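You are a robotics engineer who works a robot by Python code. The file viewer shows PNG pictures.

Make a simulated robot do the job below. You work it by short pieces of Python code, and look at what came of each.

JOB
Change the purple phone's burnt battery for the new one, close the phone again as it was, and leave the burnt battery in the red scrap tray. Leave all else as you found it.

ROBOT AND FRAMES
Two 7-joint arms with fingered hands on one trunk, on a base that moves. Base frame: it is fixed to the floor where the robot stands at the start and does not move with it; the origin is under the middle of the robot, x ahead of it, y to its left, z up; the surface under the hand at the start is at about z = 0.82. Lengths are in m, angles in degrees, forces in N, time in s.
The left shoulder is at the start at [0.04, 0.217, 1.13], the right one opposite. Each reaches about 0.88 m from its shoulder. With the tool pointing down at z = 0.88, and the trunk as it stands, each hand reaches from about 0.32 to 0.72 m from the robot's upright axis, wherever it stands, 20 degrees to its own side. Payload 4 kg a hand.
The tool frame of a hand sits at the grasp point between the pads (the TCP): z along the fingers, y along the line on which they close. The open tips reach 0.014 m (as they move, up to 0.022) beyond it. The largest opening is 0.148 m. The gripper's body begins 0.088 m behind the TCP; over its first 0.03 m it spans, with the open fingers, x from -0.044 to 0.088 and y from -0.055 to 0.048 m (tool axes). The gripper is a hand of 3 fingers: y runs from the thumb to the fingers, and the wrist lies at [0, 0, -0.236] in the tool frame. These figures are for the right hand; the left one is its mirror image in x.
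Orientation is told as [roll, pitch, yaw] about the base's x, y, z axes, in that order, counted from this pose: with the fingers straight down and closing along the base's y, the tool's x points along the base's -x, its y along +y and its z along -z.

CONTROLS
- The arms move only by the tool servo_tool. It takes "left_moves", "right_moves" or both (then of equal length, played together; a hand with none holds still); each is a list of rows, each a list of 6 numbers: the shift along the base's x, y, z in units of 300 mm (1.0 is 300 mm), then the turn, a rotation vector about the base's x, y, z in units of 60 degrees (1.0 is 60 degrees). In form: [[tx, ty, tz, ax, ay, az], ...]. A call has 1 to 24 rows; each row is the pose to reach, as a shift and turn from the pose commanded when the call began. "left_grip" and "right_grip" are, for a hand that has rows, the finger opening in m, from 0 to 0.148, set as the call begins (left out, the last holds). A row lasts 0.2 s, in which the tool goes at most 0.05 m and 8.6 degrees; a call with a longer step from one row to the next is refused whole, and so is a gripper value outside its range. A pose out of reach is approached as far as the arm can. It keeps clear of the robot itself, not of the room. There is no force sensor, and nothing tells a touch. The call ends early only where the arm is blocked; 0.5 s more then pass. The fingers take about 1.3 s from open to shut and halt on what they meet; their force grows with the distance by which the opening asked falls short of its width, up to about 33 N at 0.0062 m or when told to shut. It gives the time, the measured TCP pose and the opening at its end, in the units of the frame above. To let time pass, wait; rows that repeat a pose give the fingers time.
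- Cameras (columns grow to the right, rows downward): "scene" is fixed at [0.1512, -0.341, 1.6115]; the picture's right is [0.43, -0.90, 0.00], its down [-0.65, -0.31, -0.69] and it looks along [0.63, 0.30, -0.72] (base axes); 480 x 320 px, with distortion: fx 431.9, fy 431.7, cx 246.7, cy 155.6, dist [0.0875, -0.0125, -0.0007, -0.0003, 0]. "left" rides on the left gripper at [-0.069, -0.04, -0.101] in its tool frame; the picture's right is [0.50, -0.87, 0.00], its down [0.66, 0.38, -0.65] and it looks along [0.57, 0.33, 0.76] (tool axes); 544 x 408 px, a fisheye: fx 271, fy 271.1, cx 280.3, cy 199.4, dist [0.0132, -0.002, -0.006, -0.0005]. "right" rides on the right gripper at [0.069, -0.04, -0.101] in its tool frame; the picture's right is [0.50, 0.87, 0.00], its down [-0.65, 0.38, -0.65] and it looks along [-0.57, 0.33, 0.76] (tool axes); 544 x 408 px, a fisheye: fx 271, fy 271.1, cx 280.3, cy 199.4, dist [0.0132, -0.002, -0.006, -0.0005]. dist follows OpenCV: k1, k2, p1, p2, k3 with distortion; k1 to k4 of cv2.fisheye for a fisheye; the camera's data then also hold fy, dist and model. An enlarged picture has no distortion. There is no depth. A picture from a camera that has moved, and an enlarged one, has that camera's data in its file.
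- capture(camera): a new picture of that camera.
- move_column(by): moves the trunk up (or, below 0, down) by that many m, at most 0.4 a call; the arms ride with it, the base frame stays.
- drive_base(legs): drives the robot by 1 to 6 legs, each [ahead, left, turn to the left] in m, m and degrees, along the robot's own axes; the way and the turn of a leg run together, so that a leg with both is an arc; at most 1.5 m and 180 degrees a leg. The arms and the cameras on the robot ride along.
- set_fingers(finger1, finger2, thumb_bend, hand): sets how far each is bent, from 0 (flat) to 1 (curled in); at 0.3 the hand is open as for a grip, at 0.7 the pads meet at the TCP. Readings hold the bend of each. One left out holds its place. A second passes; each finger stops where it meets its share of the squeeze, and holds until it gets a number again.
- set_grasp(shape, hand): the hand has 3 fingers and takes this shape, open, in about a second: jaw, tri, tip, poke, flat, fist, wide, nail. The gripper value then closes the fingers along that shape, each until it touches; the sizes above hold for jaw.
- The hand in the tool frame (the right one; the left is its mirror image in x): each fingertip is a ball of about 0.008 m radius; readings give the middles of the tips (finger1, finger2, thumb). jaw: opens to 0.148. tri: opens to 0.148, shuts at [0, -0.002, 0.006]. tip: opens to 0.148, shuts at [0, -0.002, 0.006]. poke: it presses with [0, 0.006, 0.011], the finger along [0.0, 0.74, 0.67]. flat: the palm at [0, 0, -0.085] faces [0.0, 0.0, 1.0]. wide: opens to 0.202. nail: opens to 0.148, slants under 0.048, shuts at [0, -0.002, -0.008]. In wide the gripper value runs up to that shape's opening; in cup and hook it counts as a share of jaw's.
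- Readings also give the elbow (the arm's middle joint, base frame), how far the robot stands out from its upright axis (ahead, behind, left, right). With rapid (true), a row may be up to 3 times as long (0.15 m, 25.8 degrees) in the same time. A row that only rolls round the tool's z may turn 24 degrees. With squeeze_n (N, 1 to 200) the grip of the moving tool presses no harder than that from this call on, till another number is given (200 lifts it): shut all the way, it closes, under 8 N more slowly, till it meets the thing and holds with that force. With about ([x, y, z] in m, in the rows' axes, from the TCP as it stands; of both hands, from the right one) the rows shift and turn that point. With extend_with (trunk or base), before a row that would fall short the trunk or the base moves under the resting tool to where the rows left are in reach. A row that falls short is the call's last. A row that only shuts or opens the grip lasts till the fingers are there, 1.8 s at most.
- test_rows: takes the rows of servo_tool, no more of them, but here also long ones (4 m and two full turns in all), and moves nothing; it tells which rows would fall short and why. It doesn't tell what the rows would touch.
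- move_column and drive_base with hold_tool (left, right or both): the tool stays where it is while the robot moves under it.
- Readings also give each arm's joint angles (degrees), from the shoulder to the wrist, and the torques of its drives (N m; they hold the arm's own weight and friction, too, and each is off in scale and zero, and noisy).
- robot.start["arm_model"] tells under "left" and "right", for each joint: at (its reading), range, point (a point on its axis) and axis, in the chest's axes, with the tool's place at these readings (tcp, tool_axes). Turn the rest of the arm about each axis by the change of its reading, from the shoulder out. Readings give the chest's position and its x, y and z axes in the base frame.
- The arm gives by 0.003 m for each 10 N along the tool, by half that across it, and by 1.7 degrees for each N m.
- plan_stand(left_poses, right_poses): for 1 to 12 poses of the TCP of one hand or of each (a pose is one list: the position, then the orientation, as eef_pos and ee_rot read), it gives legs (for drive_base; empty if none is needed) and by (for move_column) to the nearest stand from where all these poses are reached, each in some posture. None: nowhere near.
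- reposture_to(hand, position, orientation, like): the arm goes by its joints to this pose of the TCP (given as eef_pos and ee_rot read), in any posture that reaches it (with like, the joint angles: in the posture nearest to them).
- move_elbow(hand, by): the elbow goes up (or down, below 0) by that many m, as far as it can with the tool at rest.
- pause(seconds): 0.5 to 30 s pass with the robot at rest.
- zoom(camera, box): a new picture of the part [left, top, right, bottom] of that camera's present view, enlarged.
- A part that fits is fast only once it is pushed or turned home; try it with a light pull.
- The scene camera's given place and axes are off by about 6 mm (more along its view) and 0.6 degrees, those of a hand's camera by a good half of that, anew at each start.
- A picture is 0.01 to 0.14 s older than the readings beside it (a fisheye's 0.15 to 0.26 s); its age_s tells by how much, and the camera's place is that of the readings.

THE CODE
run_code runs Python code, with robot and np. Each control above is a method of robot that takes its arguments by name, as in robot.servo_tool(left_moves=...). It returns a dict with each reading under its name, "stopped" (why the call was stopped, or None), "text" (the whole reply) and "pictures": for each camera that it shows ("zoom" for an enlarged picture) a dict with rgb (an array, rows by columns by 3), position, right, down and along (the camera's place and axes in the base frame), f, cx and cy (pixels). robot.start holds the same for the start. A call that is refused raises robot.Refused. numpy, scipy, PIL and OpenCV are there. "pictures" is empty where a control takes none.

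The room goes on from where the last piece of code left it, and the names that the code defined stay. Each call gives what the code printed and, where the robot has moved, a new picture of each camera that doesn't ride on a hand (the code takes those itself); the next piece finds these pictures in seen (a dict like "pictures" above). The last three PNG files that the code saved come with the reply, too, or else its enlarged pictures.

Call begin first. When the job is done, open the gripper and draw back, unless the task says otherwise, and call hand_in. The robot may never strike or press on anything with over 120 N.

Request:
begin()

```text
The code runs in /workdir/runs/start0.
time: 0.0
left_eef_pos: [0.5807, 0.1124, 1.0335]
left_ee_rot: [0.0, 0.1, 0.1]
left_grip_width: 0.1481
left_shape: jaw
left_bend: [0.3, 0.3, 0.3]
left_fingertips: [[-0.0704, 0.0412, 0.0065], [0.0711, 0.0409, 0.0057], [0.0, -0.0828, 0.0052]]
left_joint angles: [110.8, 18.8, -101.6, 70.1, -107.2, 112.9, -77.3]
left_joint torques: [20.62, -0.61, 3.95, -1.53, 0.05, -0.04, -0.05]
left_elbow: [0.3717, 0.3052, 1.2497]
right_eef_pos: [0.3667, -0.2647, 1.0327]
right_ee_rot: [0.1, 0.1, 0.1]
right_grip_width: 0.1478
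right_shape: jaw
right_bend: [0.3, 0.3, 0.3]
right_fingertips: [[0.071, 0.0405, 0.0068], [-0.0708, 0.0414, 0.0061], [0.0, -0.0817, 0.0063]]
right_joint angles: [97.3, 56.2, -68.5, 125.9, -124.5, 141.0, 109.2]
right_joint torques: [13.62, -1.07, 5.36, -1.14, 0.16, 0.05, -0.06]
right_elbow: [0.2616, -0.5063, 1.1694]
trunk travel left (down, up): [-0.3, 0.206]
robot x, y, heading: [-0.0007, 0.0008, 0.2]
stands out: [0.675, 0.276, 0.38, 0.577]
chest position: [0.0045, -0.0003, 1.1287]
chest axes: [[1.0, 0.0, -0.0046], [0.0, 1.0, 0.001], [0.0046, -0.001, 1.0]]
at 0 s; pictures: scene
```

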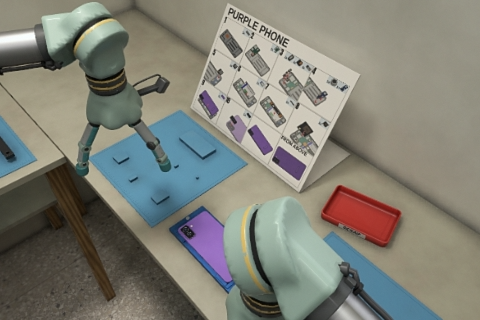

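```python
from PIL import Image
import cv2, json
def save(p,name,scale=1):
    im=Image.fromarray(np.asarray(p['rgb']).astype(np.uint8))
    if scale!=1: im=im.resize((int(im.width*scale),int(im.height*scale)),Image.LANCZOS)
    im.save(name)
r=robot.zoom(camera='scene',box=[180,0,380,200]); save(r['pictures']['zoom'],'a.png')
print(r['pictures']['zoom']['rgb'].shape)
r=robot.capture(camera='left'); save(r['pictures']['left'],'b.png',2)
r=robot.capture(camera='right'); save(r['pictures']['right'],'c.png',2)
print(r['text'])
print({k:v for k,v in r['pictures']['right'].items() if k!='rgb'})
print(robot.start['arm_model'])
```

```text
(320, 480, 3)
taken
{'position': array([ 0.2967, -0.305 ,  1.1342]), 'right': array([-0.4998,  0.8662,  0.001 ]), 'down': array([0.6563, 0.3778, 0.6532]), 'along': array([ 0.5653,  0.3271, -0.7573]), 'f': 271.0, 'cx': 280.3, 'cy': 199.4, 'fy': 271.1, 'dist': array([ 0.0132, -0.002 , -0.006 , -0.0005]), 'model': 'fisheye', 'age_s': 0.177}
{'left': {'at': [110.84, 18.81, -101.58, 70.06, -107.16, 112.88, -77.3], 'range': [[-66.0, 170.0], [-23.0, 147.0], [-147.0, 147.0], [2.0, 144.0], [-164.0, 164.0], [-164.0, 164.0], [-172.0, 172.0]], 'point': [[0.0348, 0.1475, 0.0008], [0.0348, 0.2176, 0.0008], [0.1316, 0.253, 0.0381], [0.3684, 0.3076, 0.1229], [0.447, 0.2586, 0.1376], [0.5691, 0.1147, 0.1466], [0.5695, 0.1146, 0.0916]], 'axis': [[0.0, -1.0, 0.001], [-0.36, 0.0009, 0.933], [-0.8831, -0.3228, -0.3404], [0.2923, 0.189, -0.9375], [-0.6461, 0.7617, -0.0478], [0.1855, 0.8454, 0.5009], [-0.0087, 0.0011, 1.0]], 'slides': [False, False, False, False, False, False, False], 'tcp': [0.5711, 0.1144, -0.0891], 'tool_axes': [[-1.0, -0.0006, -0.0087], [-0.0006, 1.0, -0.0011], [0.0087, -0.0011, -1.0]]}, 'right': {'at': [97.31, 56.24, -68.47, 125.9, -124.49, 140.96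, 109.21], 'range': [[-66.0, 170.0], [-23.0, 147.0], [-147.0, 147.0], [2.0, 144.0], [-164.0, 164.0], [-164.0, 164.0], [-172.0, 172.0]], 'point': [[0.0348, -0.1453, 0.0011], [0.0348, -0.2155, 0.0012], [0.0952, -0.3066, 0.0093], [0.2576, -0.5035, 0.0422], [0.3067, -0.4341, 0.0819], [0.3556, -0.2628, 0.1449], [0.356, -0.2629, 0.0899]], 'axis': [[0.0, -1.0, 0.001], [0.1318, -0.001, -0.9913], [0.5509, -0.8313, 0.0741], [-0.4251, -0.2031, 0.8821], [0.2588, 0.9065, 0.3335], [-0.2811, 0.8171, -0.5033], [0.0081, -0.001, -1.0]], 'slides': [False, False, False, False, False, False, False], 'tcp': [0.3575, -0.2631, -0.0908], 'tool_axes': [[-1.0, -0.0003, -0.0081], [-0.0003, 1.0, -0.001], [0.0081, -0.001, -1.0]]}}
at 0 s; pictures: a.png, b.png, c.png
```

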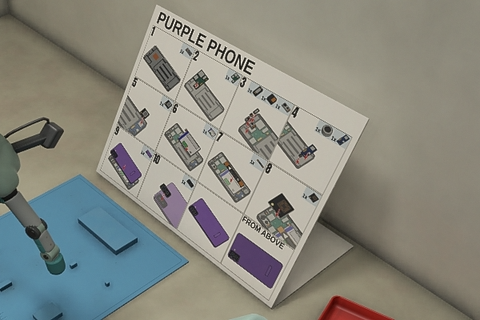

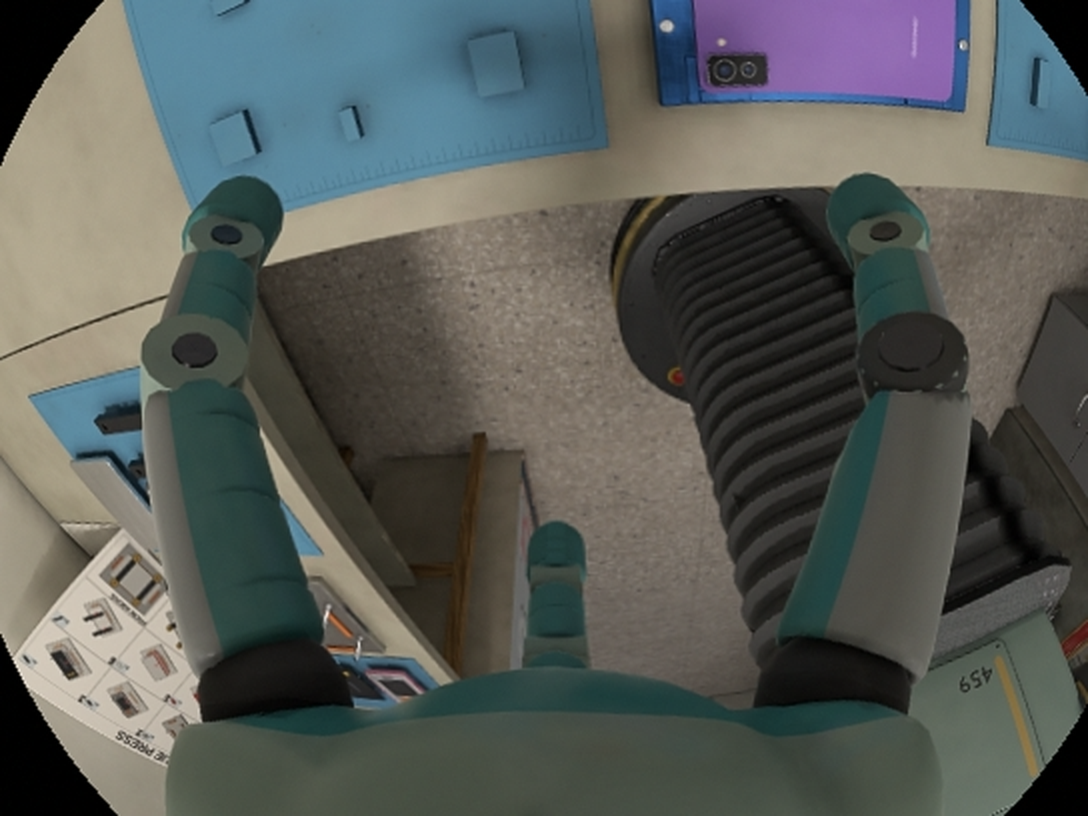

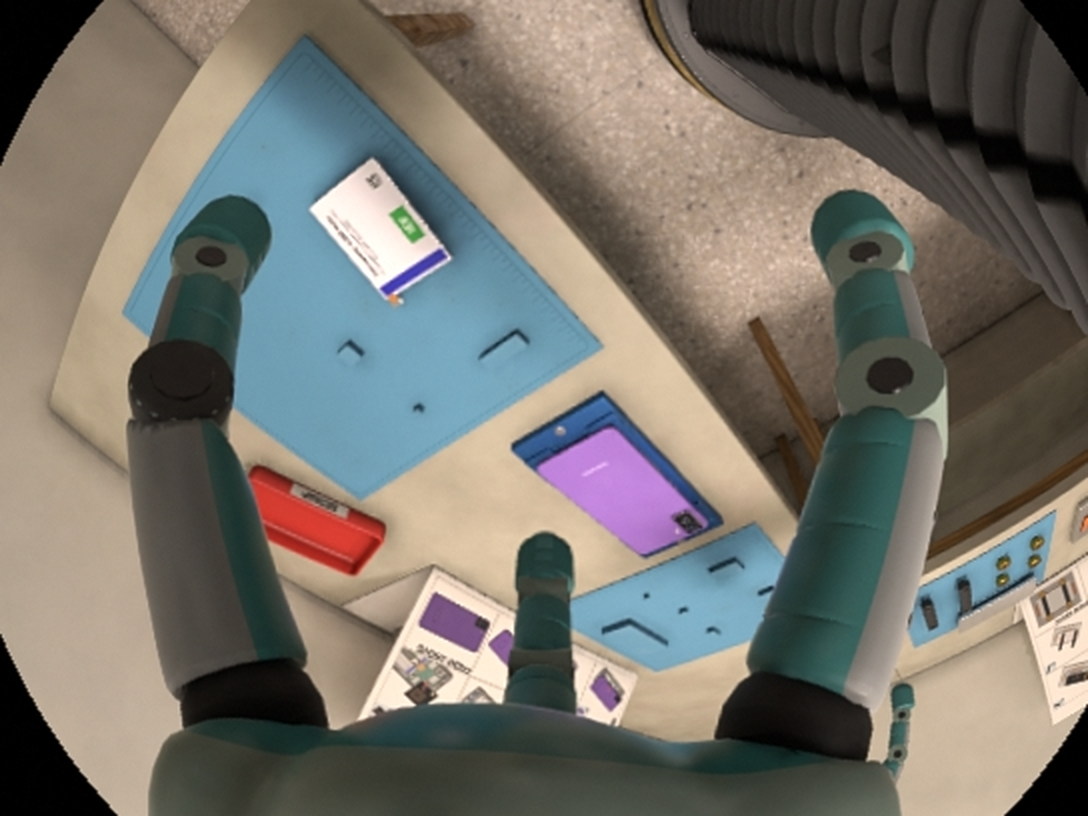

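```python
def Z(cam,box,name,scale=2):
    r=robot.zoom(camera=cam,box=box); p=r['pictures']['zoom']; save(p,name,scale); return p
Z('scene',[205,10,295,70],'a.png');Z('scene',[275,55,365,135],'b.png');Z('scene',[190,55,290,125],'c.png')
```

```text
at 0 s; pictures: a.png, b.png, c.png
```

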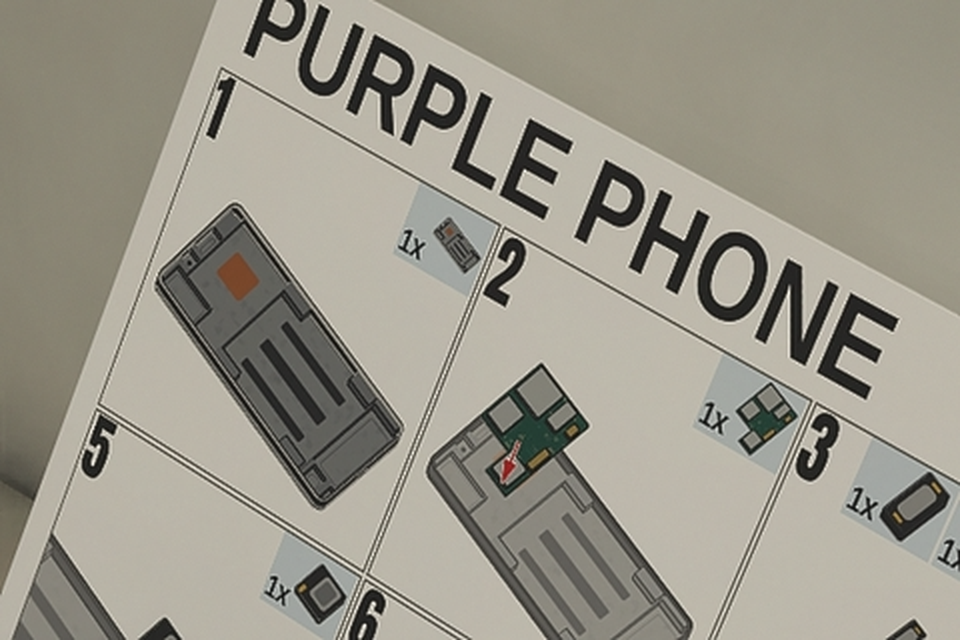

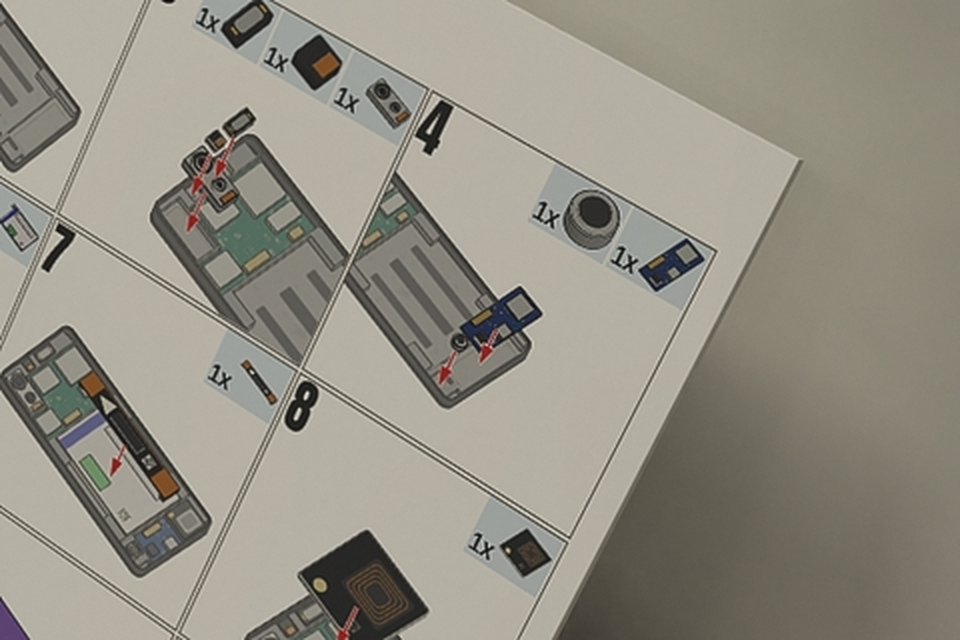

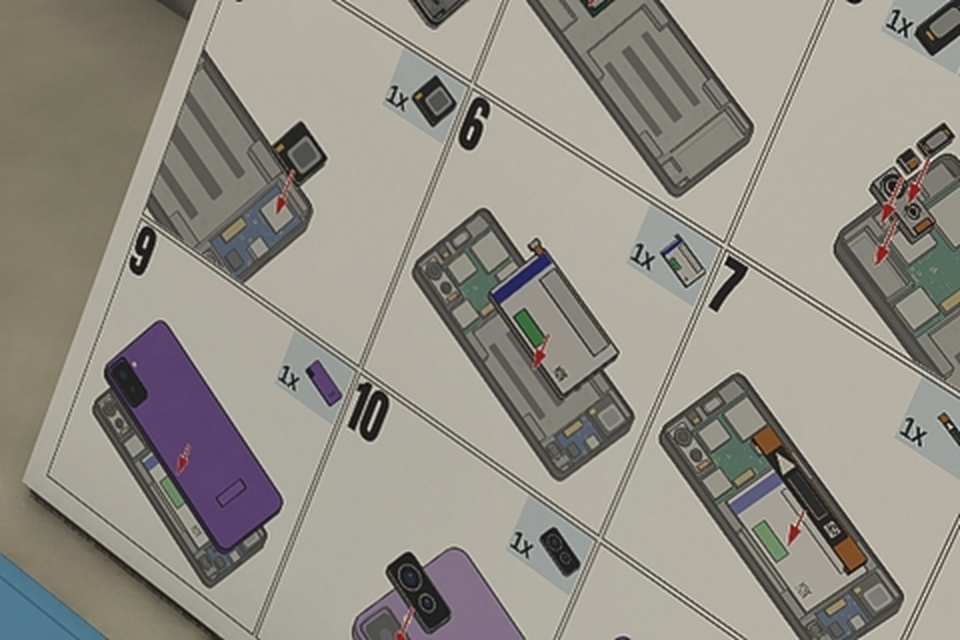

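```python
Z('scene',[265,100,345,160],'a.png');Z('scene',[210,105,300,170],'b.png');Z('scene',[245,85,305,130],'c.png')
```

```text
at 0 s; pictures: a.png, b.png, c.png
```

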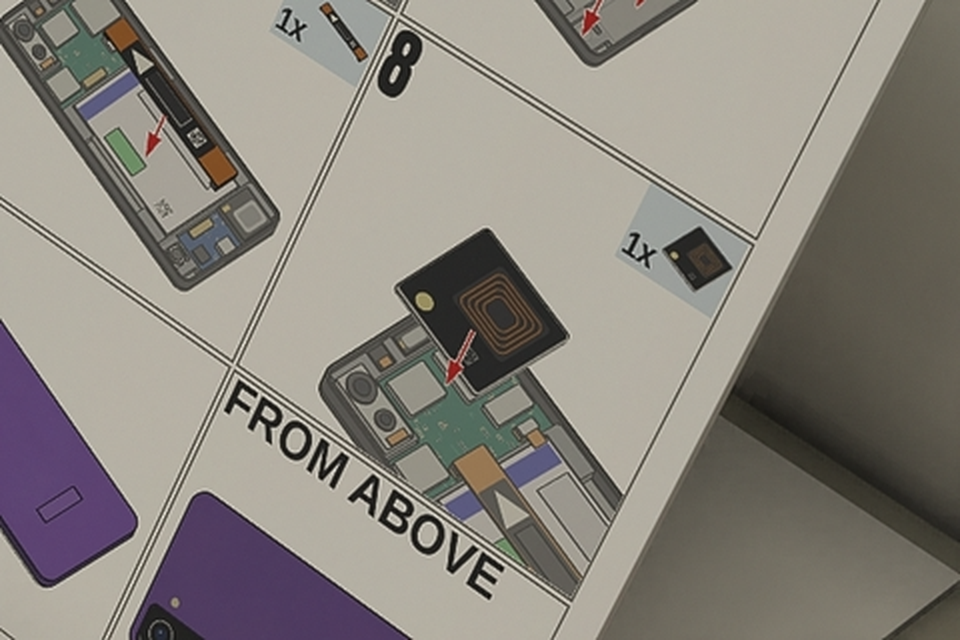

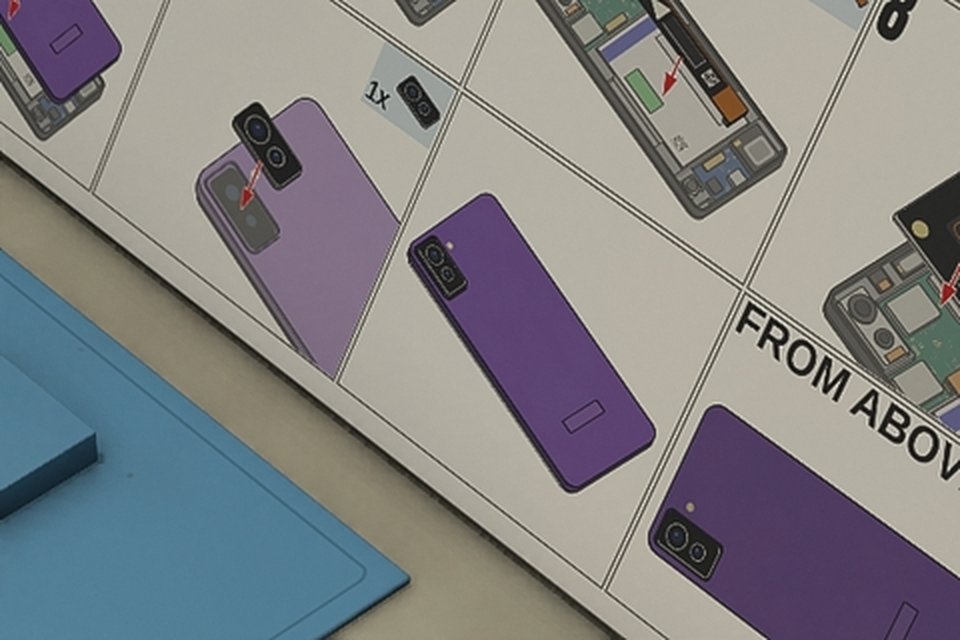

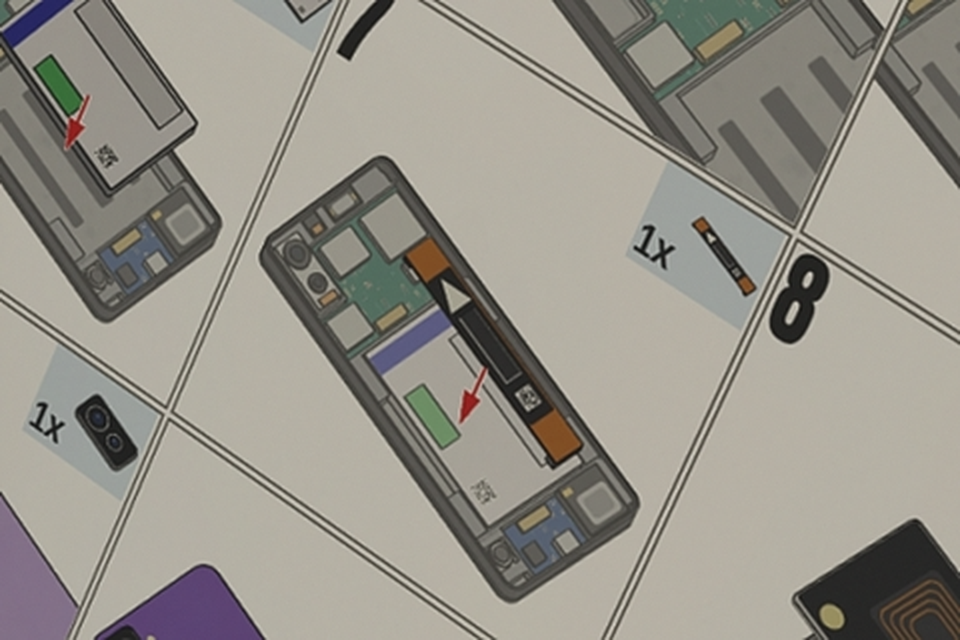

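```python
Z('scene',[150,200,270,300],'a.png');Z('scene',[80,105,260,230],'b.png');Z('left',[310,0,500,80],'c.png')
```

```text
at 0 s; pictures: a.png, b.png, c.png
```

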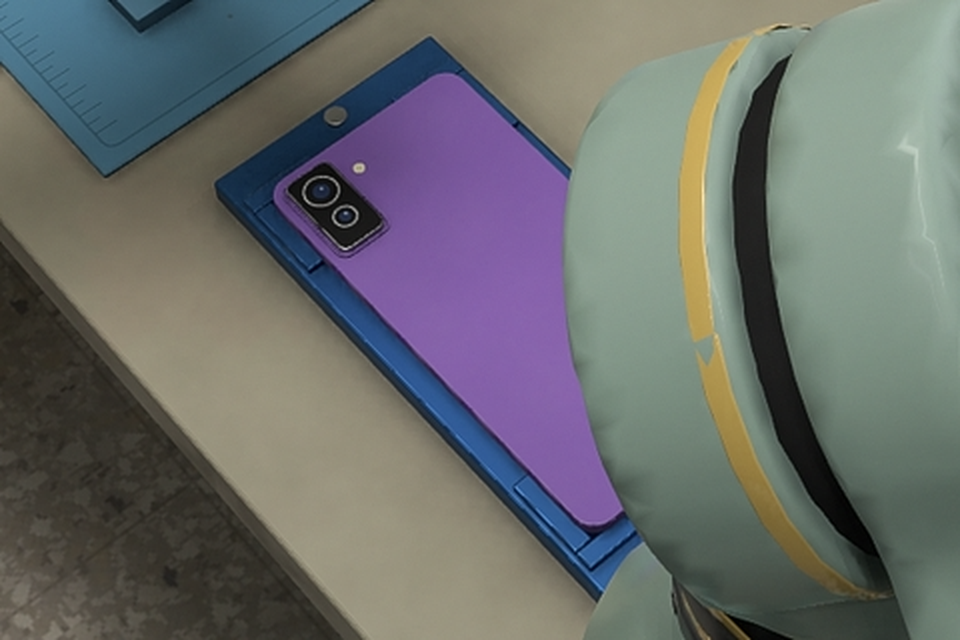

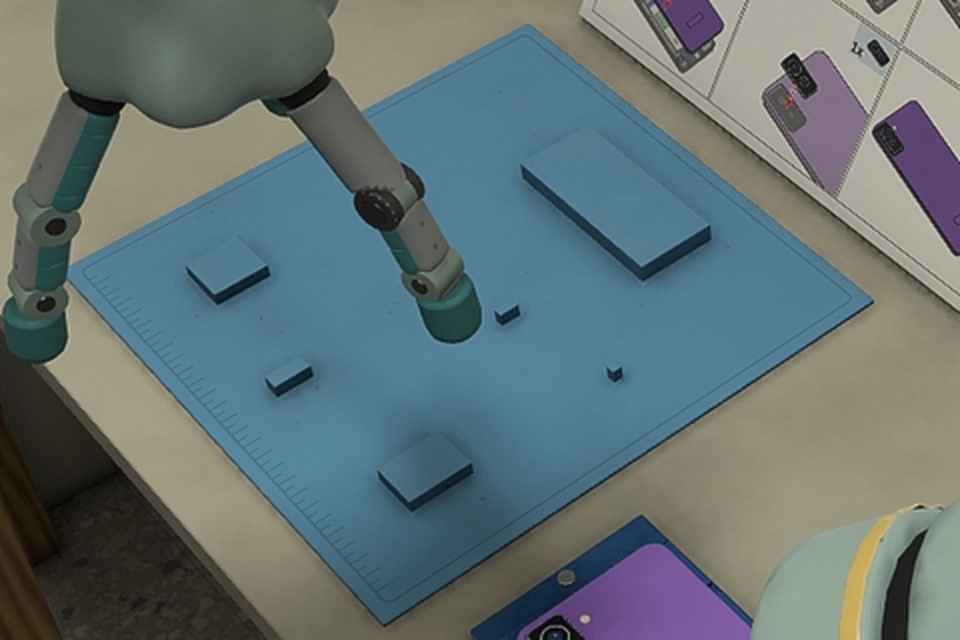

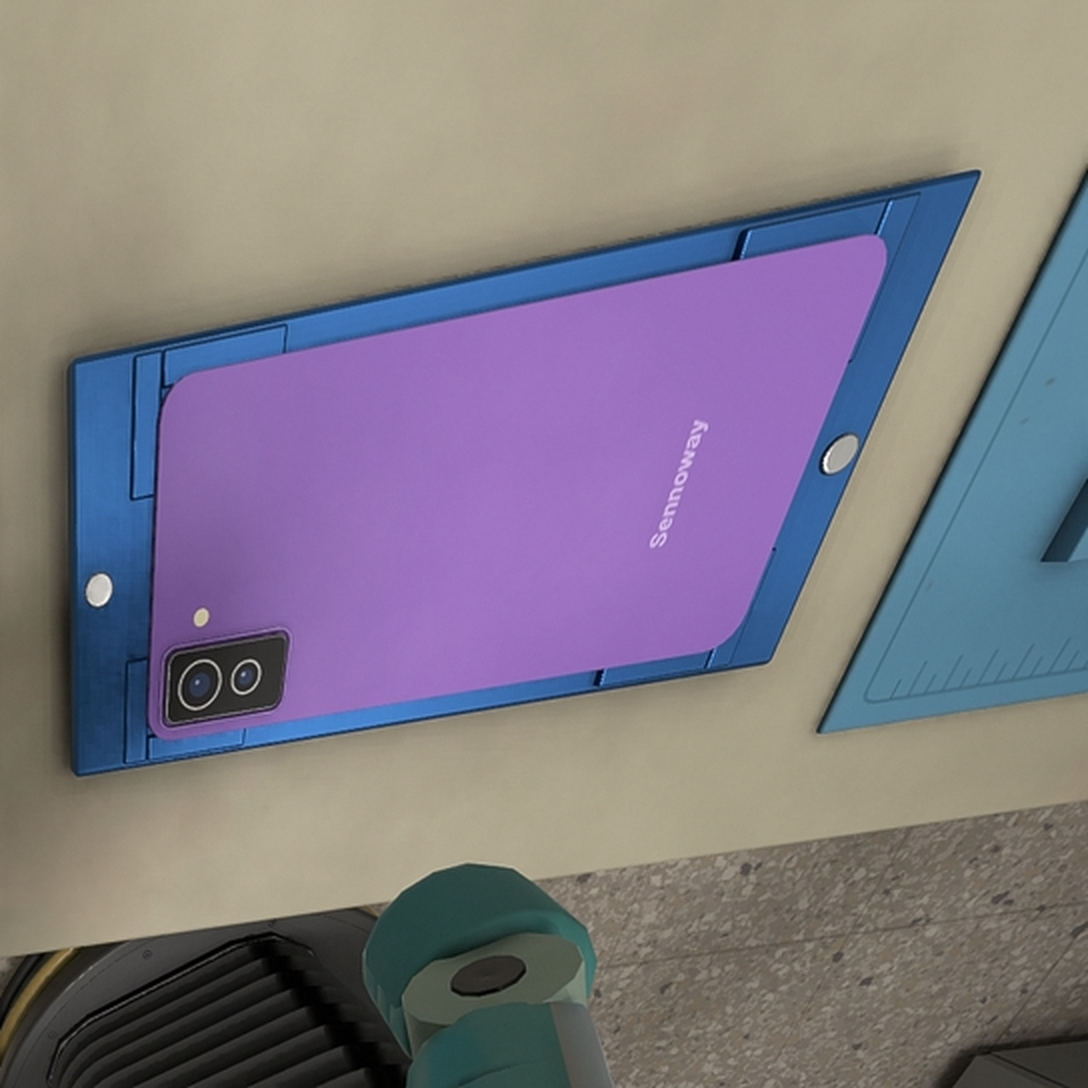

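```python
from scipy.spatial.transform import Rotation as Rot
from PIL import ImageDraw
def camR(p): return np.array([p['right'],p['down'],p['along']],float).T
def proj(p,P):
    P=np.asarray(P,float); sh=P.shape[:-1]
    Q=(P.reshape(-1,3)-p['position'])@camR(p)
    f=p['f']; fy=p.get('fy',f); d=p.get('dist',None)
    if p.get('model',None)=='fisheye':
        r=np.hypot(Q[:,0],Q[:,1]); th=np.arctan2(r,Q[:,2])
        td=th*(1+d[0]*th**2+d[1]*th**4+d[2]*th**6+d[3]*th**8)
        s=td/np.maximum(r,1e-12); x=Q[:,0]*s; y=Q[:,1]*s
    else:
        z=np.where(Q[:,2]>1e-6,Q[:,2],1e-6)
        x=Q[:,0]/z; y=Q[:,1]/z
        if d is not None and len(d)==5:
            r2=x*x+y*y; k=1+d[0]*r2+d[1]*r2**2+d[4]*r2**3
            x,y=x*k+2*d[2]*x*y+d[3]*(r2+2*x*x), y*k+d[2]*(r2+2*y*y)+2*d[3]*x*y
    return np.stack([f*x+p['cx'],fy*y+p['cy']],-1).reshape(sh+(2,))
def ray(p,uv):
    f=p['f']; fy=p.get('fy',f); d=p.get('dist',None)
    x=(uv[0]-p['cx'])/f; y=(uv[1]-p['cy'])/fy
    if p.get('model',None)=='fisheye':
        td=np.hypot(x,y); th=td
        for i in range(20): th=td/(1+d[0]*th**2+d[1]*th**4+d[2]*th**6+d[3]*th**8)
        v=np.array([x/td*np.sin(th),y/td*np.sin(th),np.cos(th)])
    else:
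        if d is not None and len(d)==5:
            x,y=cv2.undistortPoints(np.array([[[x,y]]]),np.eye(3),np.array(d))[0,0]
        v=np.array([x,y,1.]); v/=np.linalg.norm(v)
    return camR(p)@v
def onz(p,uv,z):
    v=ray(p,uv); o=np.array(p['position']); return o+v*(z-o[2])/v[2]
def tri(obs):
    A=np.zeros((3,3)); b=np.zeros(3)
    for p,uv in obs:
        v=ray(p,uv); M=np.eye(3)-np.outer(v,v); A+=M; b+=M@p['position']
    X=np.linalg.solve(A,b)
    return X,[float(np.linalg.norm(np.cross(ray(p,uv),X-p['position']))) for p,uv in obs]
def ortho(p,c,z,w,h,res,name=None,grid=0.01,ang=0):
    # picture: up = +x (rotated by ang), left = +y
    W=int(w/res);H=int(h/res)
    u,v=np.meshgrid(np.arange(W),np.arange(H))
    a=-(v-H/2)*res; b=-(u-W/2)*res
    ca,sa=np.cos(np.radians(ang)),np.sin(np.radians(ang))
    P=np.stack([c[0]+ca*a-sa*b,c[1]+sa*a+ca*b,np.full(a.shape,z)],-1)
    uv=proj(p,P).astype(np.float32)
    im=cv2.remap(np.asarray(p['rgb']).astype(np.uint8),uv[...,0],uv[...,1],cv2.INTER_CUBIC)
    if name:
        I=Image.fromarray(im); D=ImageDraw.Draw(I,'RGBA')
        if grid:
            oa,ob=(c[0],c[1]) if ang==0 else (0,0)
            for k in range(int(np.ceil((oa-h/2)/grid)),int(np.floor((oa+h/2)/grid))+1):
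                vv=H/2-(k*grid-oa)/res; D.line([(0,vv),(W,vv)],fill=(255,255,0,60)); D.text((2,vv),'%.0f'%(k*grid*1000),fill=(255,0,0,255))
            for k in range(int(np.ceil((ob-w/2)/grid)),int(np.floor((ob+w/2)/grid))+1):
                uu=W/2-(k*grid-ob)/res; D.line([(uu,0),(uu,H)],fill=(255,255,0,60)); D.text((uu+2,2),'%.0f'%(k*grid*1000),fill=(255,0,0,255))
        I.save(name)
    return im
pS=robot.capture(camera='scene')['pictures']['scene']
pR=robot.capture(camera='right')['pictures']['right']
pL=robot.capture(camera='left')['pictures']['left']
ortho(pS,(0.6,-0.05),0.82,1.1,0.7,0.001,'a.png',0.05)
ortho(pR,(0.6,-0.05),0.82,1.1,0.7,0.001,'b.png',0.05)
ortho(pL,(0.6,-0.05),0.82,1.1,0.7,0.001,'c.png',0.05)
p=Z('left',[310,0,500,80],'z.png'); print({k:v for k,v in p.items() if k!='rgb'},p['rgb'].shape)
import os; os.remove('z.png')
```

```text
{'position': array([0.6497, 0.0718, 1.1358]), 'right': array([-0.5001, -0.8659,  0.0009]), 'down': array([-0.6544,  0.3787,  0.6544]), 'along': array([-0.5671,  0.3267, -0.7561]), 'f': 414.6, 'cx': -48.8, 'cy': 638.5, 'age_s': 0.242} (544, 544, 3)
at 0 s; pictures: a.png, b.png, c.png
```

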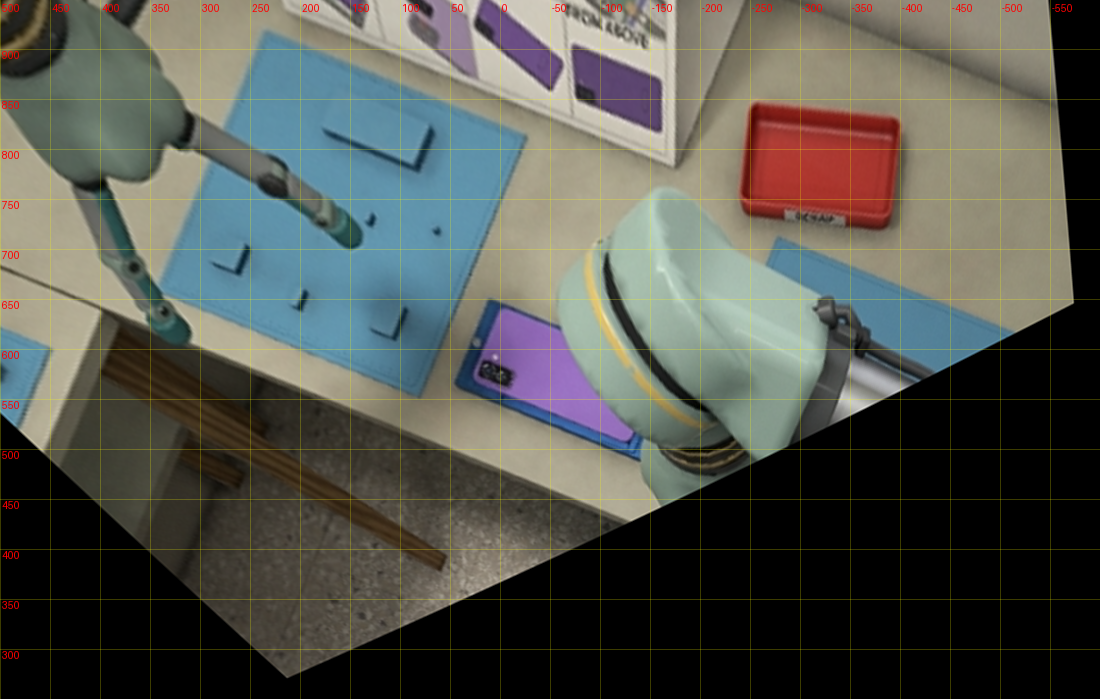

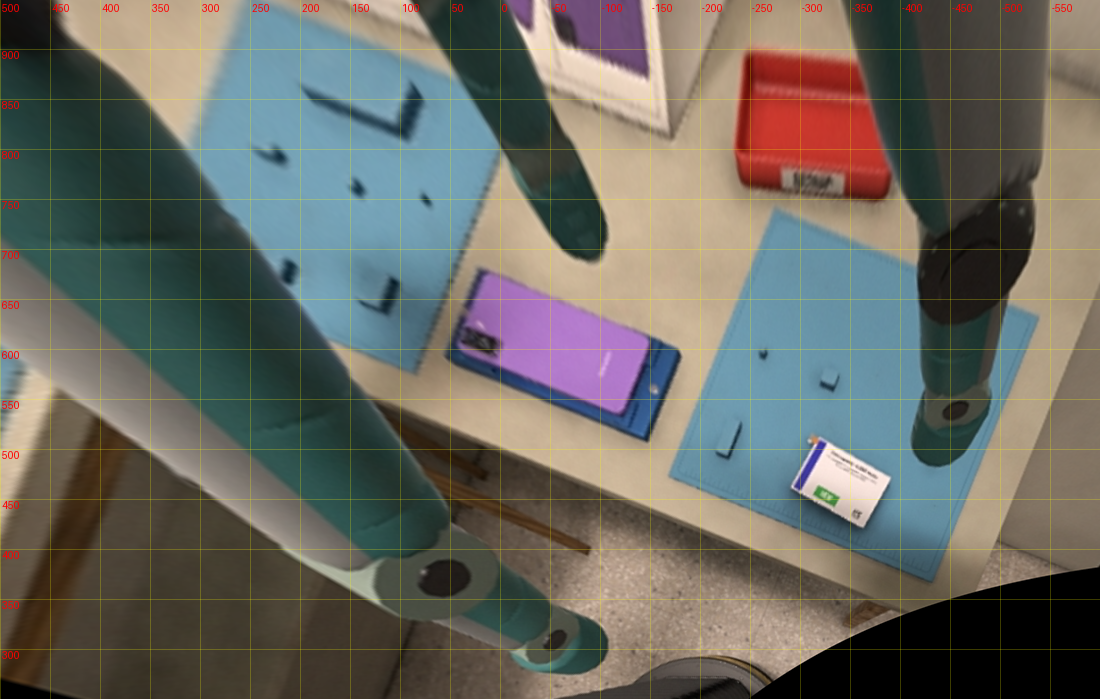

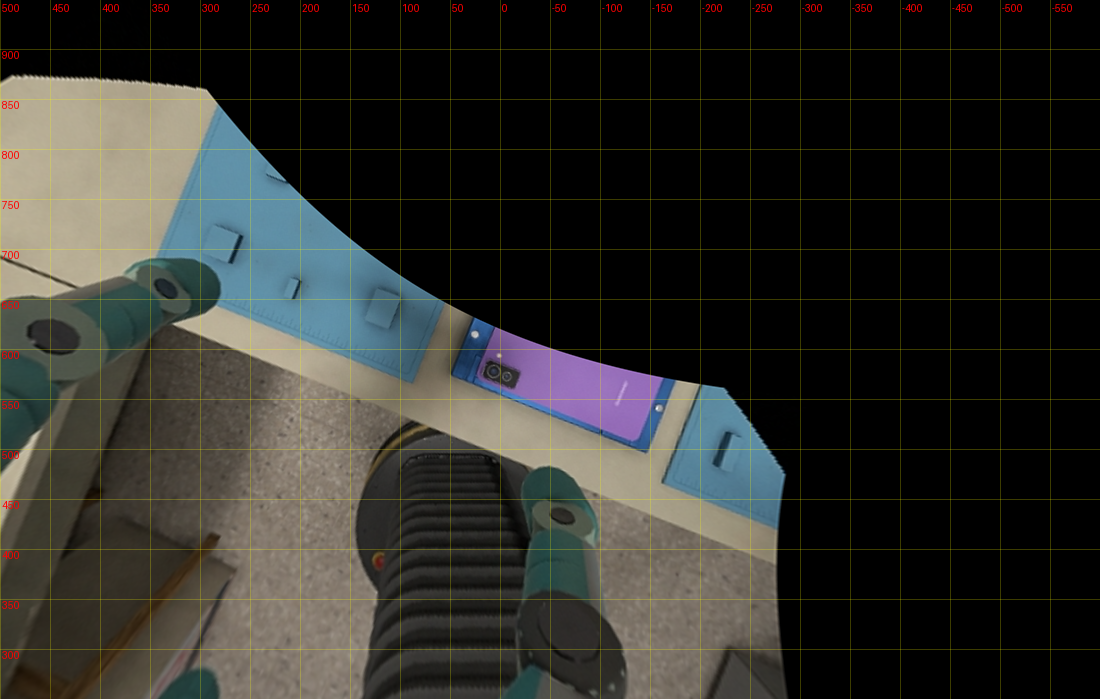

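```python
np.set_printoptions(precision=4,suppress=True,linewidth=160)
for sh in ['jaw','tip','nail']:
    r=robot.set_grasp(shape=sh,hand='right')
    for g in [0.12,0.09,0.07,0.05,0.04,0.03,0.02,0.01,0.0]:
        r=robot.servo_tool(right_moves=[[0]*6]*3,right_grip=g)
        print(sh,g,r['right_grip_width'],r['right_bend'],r['right_fingertips'],r['right_eef_pos'])
print(r['text']); print(r['pictures'].keys())
```

```text
jaw 0.12 0.1162 [0.38, 0.38, 0.39] [[0.0584, 0.034, 0.0055], [-0.0584, 0.0333, 0.0056], [-0.0001, -0.0681, 0.0064]] [0.3654, -0.2641, 1.0346]
jaw 0.09 0.0903 [0.46, 0.46, 0.45] [[0.0444, 0.0255, 0.0053], [-0.0448, 0.0257, 0.0066], [-0.0001, -0.0533, 0.0057]] [0.3655, -0.2641, 1.0351]
jaw 0.07 0.0696 [0.51, 0.51, 0.51] [[0.0368, 0.0213, 0.0062], [-0.0369, 0.0213, 0.0057], [-0.0008, -0.0433, 0.0052]] [0.3654, -0.2641, 1.0351]
jaw 0.05 0.0491 [0.56, 0.56, 0.57] [[0.0293, 0.0165, 0.0057], [-0.0288, 0.0158, 0.0063], [0.0006, -0.0331, 0.0066]] [0.3654, -0.2641, 1.0351]
jaw 0.04 0.0399 [0.6, 0.6, 0.59] [[0.0223, 0.0142, 0.0058], [-0.0226, 0.0137, 0.0051], [0.0001, -0.0281, 0.0061]] [0.3654, -0.2641, 1.0351]
jaw 0.03 0.0294 [0.62, 0.62, 0.62] [[0.0187, 0.0099, 0.006], [-0.0187, 0.011, 0.0063], [-0.0003, -0.0212, 0.0058]] [0.3654, -0.2641, 1.0351]
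jaw 0.02 0.018 [0.65, 0.65, 0.65] [[0.0136, 0.0086, 0.005], [-0.0139, 0.0081, 0.0063], [-0.0001, -0.0175, 0.0059]] [0.3654, -0.2641, 1.0351]
jaw 0.01 0.0114 [0.67, 0.67, 0.67] [[0.0104, 0.0068, 0.0059], [-0.0109, 0.0071, 0.0063], [0.0, -0.0135, 0.0061]] [0.3654, -0.2641, 1.0351]
jaw 0.0 0.0 [0.71, 0.71, 0.7] [[0.0048, 0.0031, 0.006], [-0.0052, 0.0031, 0.0061], [-0.0007, -0.004, 0.0063]] [0.3654, -0.2641, 1.0351]
tip 0.12 0.1182 [0.38, 0.38, 0.38] [[0.0584, 0.034, 0.006], [-0.0594, 0.0334, 0.0065], [-0.0005, -0.068, 0.0065]] [0.3655, -0.2641, 1.0351]
tip 0.09 0.0883 [0.46, 0.46, 0.46] [[0.0453, 0.0257, 0.0064], [-0.0445, 0.0257, 0.0061], [-0.0007, -0.0531, 0.0053]] [0.3654, -0.2641, 1.0351]
tip 0.07 0.0688 [0.51, 0.51, 0.51] [[0.0372, 0.0219, 0.0053], [-0.0369, 0.0215, 0.0057], [-0.0001, -0.043, 0.0061]] [0.3654, -0.2641, 1.0351]
tip 0.05 0.0503 [0.57, 0.57, 0.56] [[0.0276, 0.0157, 0.0066], [-0.028, 0.0174, 0.0061], [-0.0002, -0.0337, 0.0055]] [0.3654, -0.2641, 1.0351]
tip 0.04 0.0398 [0.59, 0.6, 0.59] [[0.0239, 0.0145, 0.0066], [-0.0236, 0.0139, 0.0058], [0.0002, -0.028, 0.0058]] [0.3654, -0.2641, 1.0351]
tip 0.03 0.0303 [0.62, 0.62, 0.62] [[0.0197, 0.0109, 0.0056], [-0.0192, 0.0114, 0.0061], [0.0006, -0.0232, 0.0062]] [0.3655, -0.2641, 1.0351]
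tip 0.02 0.019 [0.65, 0.65, 0.65] [[0.0148, 0.0089, 0.0056], [-0.0149, 0.009, 0.0058], [-0.0004, -0.0177, 0.0058]] [0.3655, -0.2641, 1.0351]
tip 0.01 0.0101 [0.68, 0.68, 0.67] [[0.0117, 0.0059, 0.0052], [-0.0109, 0.0068, 0.0062], [-0.0002, -0.0129, 0.0062]] [0.3654, -0.2641, 1.0351]
tip 0.0 0.0 [0.71, 0.71, 0.7] [[0.0053, 0.0027, 0.0054], [-0.0044, 0.0029, 0.0054], [-0.0008, -0.0054, 0.0045]] [0.3654, -0.2641, 1.0351]
nail 0.12 0.1168 [0.38, 0.38, 0.39] [[0.0577, 0.0339, 0.0064], [-0.0578, 0.0345, 0.0054], [0.0, -0.0664, 0.0057]] [0.3654, -0.2641, 1.0351]
nail 0.09 0.0896 [0.46, 0.46, 0.46] [[0.0441, 0.0266, 0.0055], [-0.0455, 0.0254, 0.0058], [0.0006, -0.053, 0.0063]] [0.3654, -0.2641, 1.0351]
nail 0.07 0.0698 [0.52, 0.52, 0.5] [[0.0368, 0.0215, 0.0042], [-0.0369, 0.0209, 0.0051], [0.0005, -0.0419, 0.0044]] [0.3654, -0.2641, 1.0351]
nail 0.05 0.0494 [0.6, 0.6, 0.44] [[0.0282, 0.0158, -0.0067], [-0.0288, 0.0165, -0.007], [-0.0005, -0.0334, -0.0062]] [0.3655, -0.2641, 1.0351]
nail 0.04 0.0386 [0.64, 0.64, 0.52] [[0.0236, 0.0147, -0.0081], [-0.0242, 0.0141, -0.008], [-0.0004, -0.0278, -0.0087]] [0.3654, -0.2641, 1.0351]
nail 0.03 0.0291 [0.67, 0.67, 0.55] [[0.0202, 0.0116, -0.0086], [-0.0198, 0.0115, -0.0079], [-0.0002, -0.0229, -0.0082]] [0.3655, -0.2641, 1.0351]
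nail 0.02 0.0191 [0.7, 0.7, 0.58] [[0.0149, 0.0086, -0.008], [-0.0151, 0.0092, -0.0086], [-0.0002, -0.0182, -0.0085]] [0.3654, -0.2641, 1.0351]
nail 0.01 0.0096 [0.73, 0.73, 0.61] [[0.0112, 0.0056, -0.0091], [-0.0098, 0.0052, -0.0088], [0.0001, -0.0114, -0.0089]] [0.3654, -0.2641, 1.0351]
nail 0.0 0.0 [0.75, 0.75, 0.84] [[0.0049, 0.0029, -0.0093], [-0.0051, 0.0032, -0.0086], [-0.0006, -0.0064, -0.009]] [0.3655, -0.2641, 1.0351]
time: 39.4
left_eef_pos: [0.5804, 0.1128, 1.0333]
left_ee_rot: [0.1, 0.2, 0.1]
left_grip_width: 0.1481
left_shape: jaw
left_bend: [0.3, 0.3, 0.3]
left_fingertips: [[-0.0704, 0.0412, 0.0065], [0.0711, 0.0409, 0.0057], [0.0, -0.0828, 0.0052]]
left_joint angles: [110.8, 18.8, -101.6, 70.1, -107.2, 112.9, -77.3]
left_joint torques: [20.44, -0.65, 4.27, -1.52, 0.03, -0.05, 0.0]
left_elbow: [0.3723, 0.3078, 1.2469]
right_eef_pos: [0.3655, -0.2641, 1.0351]
right_ee_rot: [0.1, 0.1, 0.1]
right_grip_width: 0.0
right_shape: nail
right_bend: [0.75, 0.75, 0.84]
right_fingertips: [[0.0049, 0.0029, -0.0093], [-0.0051, 0.0032, -0.0086], [-0.0006, -0.0064, -0.009]]
right_joint angles: [97.4, 56.2, -68.3, 126.1, -124.2, 141.2, 109.4]
right_joint torques: [13.52, -1.1, 5.32, -1.1, 0.15, 0.02, -0.07]
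right_elbow: [0.2613, -0.5066, 1.1703]
right joints allow a turn about the tool's z of: [80.0, -290.0]
trunk travel left (down, up): [-0.3, 0.206]
robot x, y, heading: [-0.0007, 0.0008, 0.2]
stands out: [0.675, 0.276, 0.38, 0.577]
chest position: [0.0045, -0.0003, 1.1287]
chest axes: [[1.0, 0.0, -0.0046], [0.0, 1.0, 0.001], [0.0046, -0.001, 1.0]]
dict_keys([])
at 39 s; pictures: scene
```

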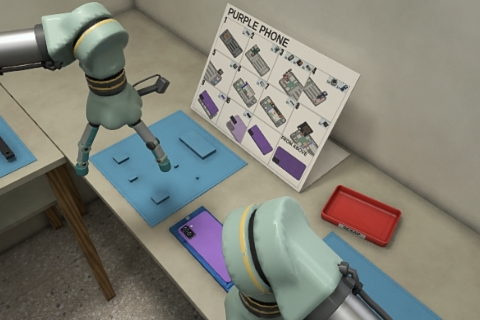

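```python
R0=np.diag([-1.,1.,-1.])
def Rm(rpy): return Rot.from_euler('xyz',rpy,degrees=True).as_matrix()@R0
def rpy_of(R): return Rot.from_matrix(R@R0.T).as_euler('xyz',degrees=True)
S={}
def upd(r):
    for k,v in r.items():
        if k not in('pictures',): S[k]=v
    if r.get('stopped'): print('STOPPED:',r['stopped'])
    return r
upd(r)
def pose(h): return np.array(S[h+'_eef_pos'],float),Rm(S[h+'_ee_rot'])
def rel(h,d=(0,0,0),rv=(0,0,0),step=0.04,astep=7.5,grip=None,hold=0,**kw):
    d=np.array(d,float); rv=np.array(rv,float)
    n=max(1,int(np.ceil(np.linalg.norm(d)/step-1e-9)),int(np.ceil(np.linalg.norm(rv)/astep-1e-9)))
    done=0
    while done<n:
        m=min(24-hold,n-done)
        rows=[list(d*(i+1)/n/0.3)+list(rv*(i+1)/n/60) for i in range(m)]
        rows+= [rows[-1]]*hold
        a={h+'_moves':[[float(x) for x in q] for q in rows]}
        if grip is not None and done==0: a[h+'_grip']=float(grip)
        r=upd(robot.servo_tool(**a,**kw)); done+=m
        if r.get('stopped'): break
    return r
def goto(h,P,R=None,step=0.04,it=1,**kw):
    for i in range(it):
        p,Rc=pose(h)
        rv=np.zeros(3) if R is None else Rot.from_matrix(R@Rc.T).as_rotvec(degrees=True)
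        r=rel(h,np.array(P)-p,rv,step=step,**kw)
        if r.get('stopped'): break
    return r
def st(h): print(h,S[h+'_eef_pos'],S[h+'_ee_rot'],'w',S[h+'_grip_width'],'q',S[h+'_joint angles'],'t',S['time'])
upd(robot.servo_tool(right_moves=[[0]*6]*3,right_grip=0.02))
save(robot.capture(camera='right')['pictures']['right'],'a.png',2)
goto('left',[0.42,0.24,1.05]); st('left')
th=np.radians(-21.5); nn=np.array([np.cos(th),np.sin(th)]); tt=np.array([-np.sin(th),np.cos(th)])
tgt=0.12*nn+0.12*tt; print(tgt)
r=upd(robot.drive_base(legs=[[0,0,-21.5],[0.12,0.12,0]])); print(r['text'])
save(robot.capture(camera='left')['pictures']['left'],'b.png',2)
```

```text
left [0.4177, 0.239, 1.0509] [0.1, 0.2, 0.1] w 0.1481 q [119.8, 49.4, -99.0, 114.1, -105.9, 116.5, -64.8] t 43.6
[0.1556 0.0677]
time: 47.0
left_eef_pos: [0.6314, 0.136, 1.0523]
left_ee_rot: [0.1, 0.0, -21.6]
left_grip_width: 0.1481
left_shape: jaw
left_bend: [0.3, 0.3, 0.3]
left_fingertips: [[-0.0704, 0.0412, 0.0065], [0.0711, 0.0409, 0.0057], [0.0, -0.0828, 0.0052]]
left_joint angles: [119.8, 49.4, -99.0, 114.2, -105.9, 116.4, -64.7]
left_joint torques: [13.8, -4.26, 4.72, -1.83, -0.03, -0.14, -0.15]
left_elbow: [0.5839, 0.4121, 1.2584]
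right_eef_pos: [0.3978, -0.3127, 1.0346]
right_ee_rot: [0.1, 0.1, -21.5]
right_grip_width: 0.0188
right_shape: nail
right_bend: [0.7, 0.7, 0.58]
right_fingertips: [[0.0159, 0.0078, -0.0082], [-0.0141, 0.0086, -0.0079], [0.0003, -0.0181, -0.0077]]
right_joint angles: [97.4, 56.1, -68.3, 126.0, -124.3, 141.1, 109.4]
right_joint torques: [13.58, -0.99, 4.97, -1.48, 0.08, -0.08, -0.11]
right_elbow: [0.2161, -0.4957, 1.1703]
trunk travel left (down, up): [-0.3, 0.206]
robot x, y, heading: [0.157, 0.0674, -21.3]
stands out: [0.512, 0.276, 0.543, 0.576]
chest position: [0.1592, 0.0669, 1.1289]
chest axes: [[0.9302, -0.3672, -0.0034], [0.3672, 0.9302, 0.0005], [0.0029, -0.0017, 1.0]]
at 47 s; pictures: scene, a.png, b.png
```

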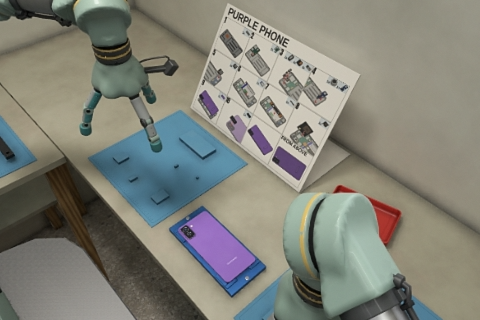

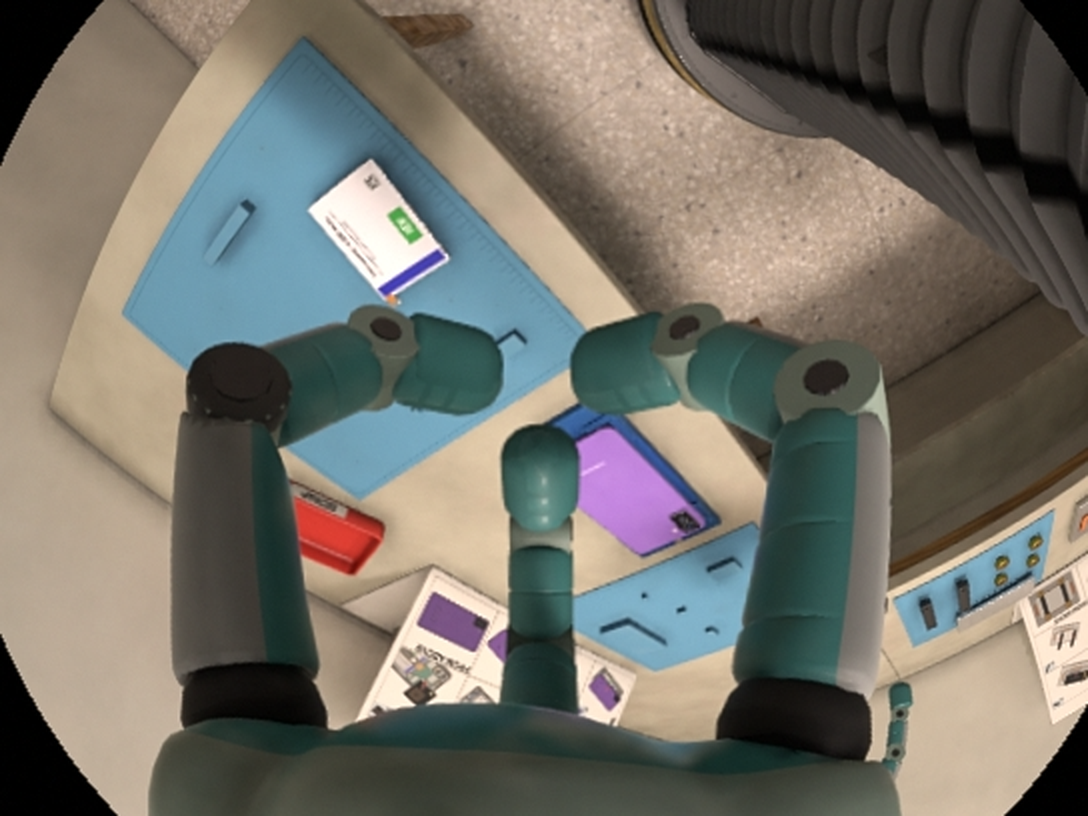

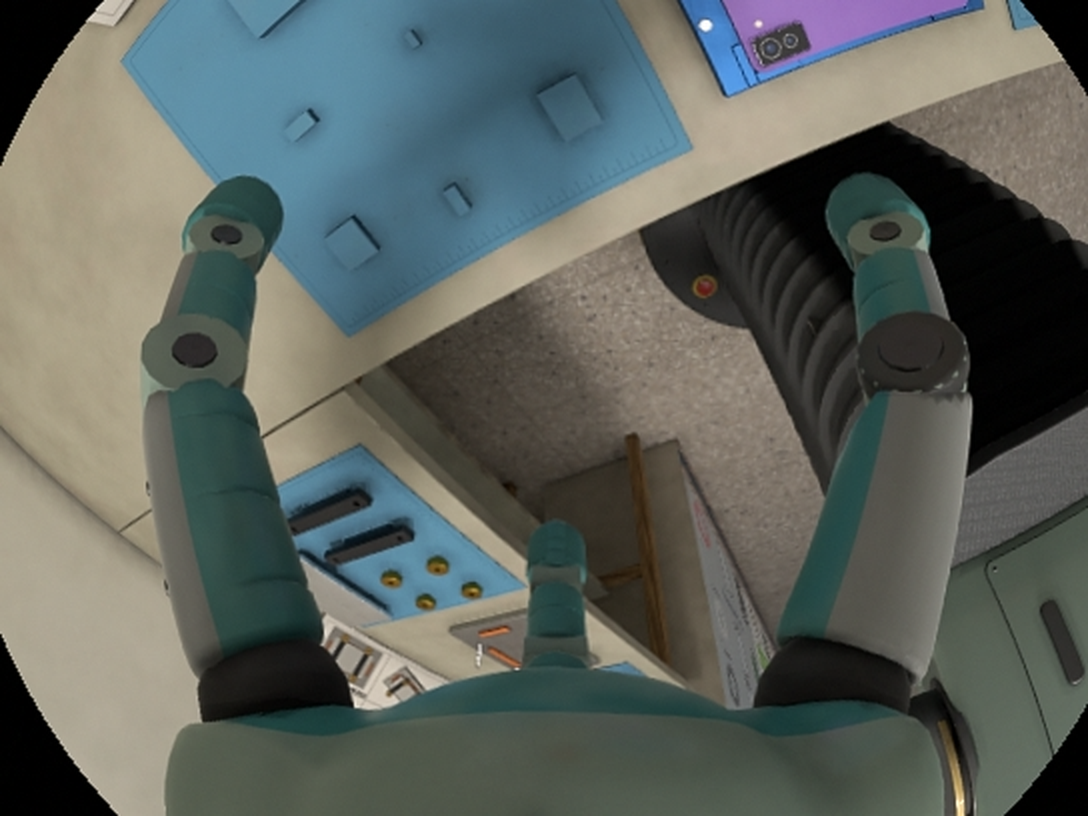

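```python
TH=-21.5
RT=Rot.from_euler('z',TH,degrees=True).as_matrix()
def W(n,t,z): return RT@np.array([n,t,z],float)
def T(P): return RT.T@np.array(P,float)
def RW(roll=0,pitch=0,yaw=0): return RT@Rm([roll,pitch,yaw])
def cap(cam): return robot.capture(camera=cam)['pictures'][cam]
def zat(cam,P,half,name=None,scale=2,base=None):
    p=base if base is not None else cap(cam)
    H,Wd=p['rgb'].shape[:2]
    u,v=proj(p,P)
    hw=half; hh=half if cam!='scene' else half*2/3
    u=min(max(u,hw),Wd-hw); v=min(max(v,hh),H-hh)
    q=robot.zoom(camera=cam,box=[float(u-hw),float(v-hh),float(u+hw),float(v+hh)])['pictures']['zoom']
    if name: save(q,name,scale)
    return q
def stT(h):
    p,R=pose(h); print(h,'ntz',T(p),'rpyT',rpy_of(RT.T@R).round(2),'w',S[h+'_grip_width'],'q',S[h+'_joint angles'],'t',S['time'])
upd(robot.set_grasp(shape='jaw',hand='right'))
stT('right');stT('left')
goto('right',W(0.50,-0.10,0.93),RW()); stT('right')
q=zat('right',W(0.55,-0.143,0.84),70,'a.png')
print({k:v for k,v in q.items() if k!='rgb'})
save(cap('right'),'b.png',2)
q=zat('scene',W(0.555,0.16,0.84),60,'c.png')
```

```text
right ntz [ 0.4853 -0.1423  1.0348] rpyT [ 0.1  0.1 -0. ] w 0.1438 q [97.4, 56.1, -68.3, 125.9, -124.3, 141.1, 109.3] t 47.9
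left ntz [0.539  0.359  1.0519] rpyT [ 0.1  0.1 -0.1] w 0.1481 q [119.8, 49.4, -99.0, 114.1, -105.9, 116.4, -64.8] t 47.9
right ntz [ 0.4986 -0.1006  0.9307] rpyT [ 0.1  0.1 -0. ] w 0.1465 q [81.2, 50.3, -70.1, 129.8, -133.2, 130.2, 121.8] t 49.9
{'position': array([ 0.3483, -0.2893,  1.0313]), 'right': array([-0.1482,  0.9889,  0.0016]), 'down': array([0.7496, 0.1112, 0.6525]), 'along': array([ 0.645 ,  0.0978, -0.7579]), 'f': 868.8, 'cx': 561.7, 'cy': 494.5, 'age_s': 0.165}
at 50 s; pictures: scene, a.png, b.png, c.png
```

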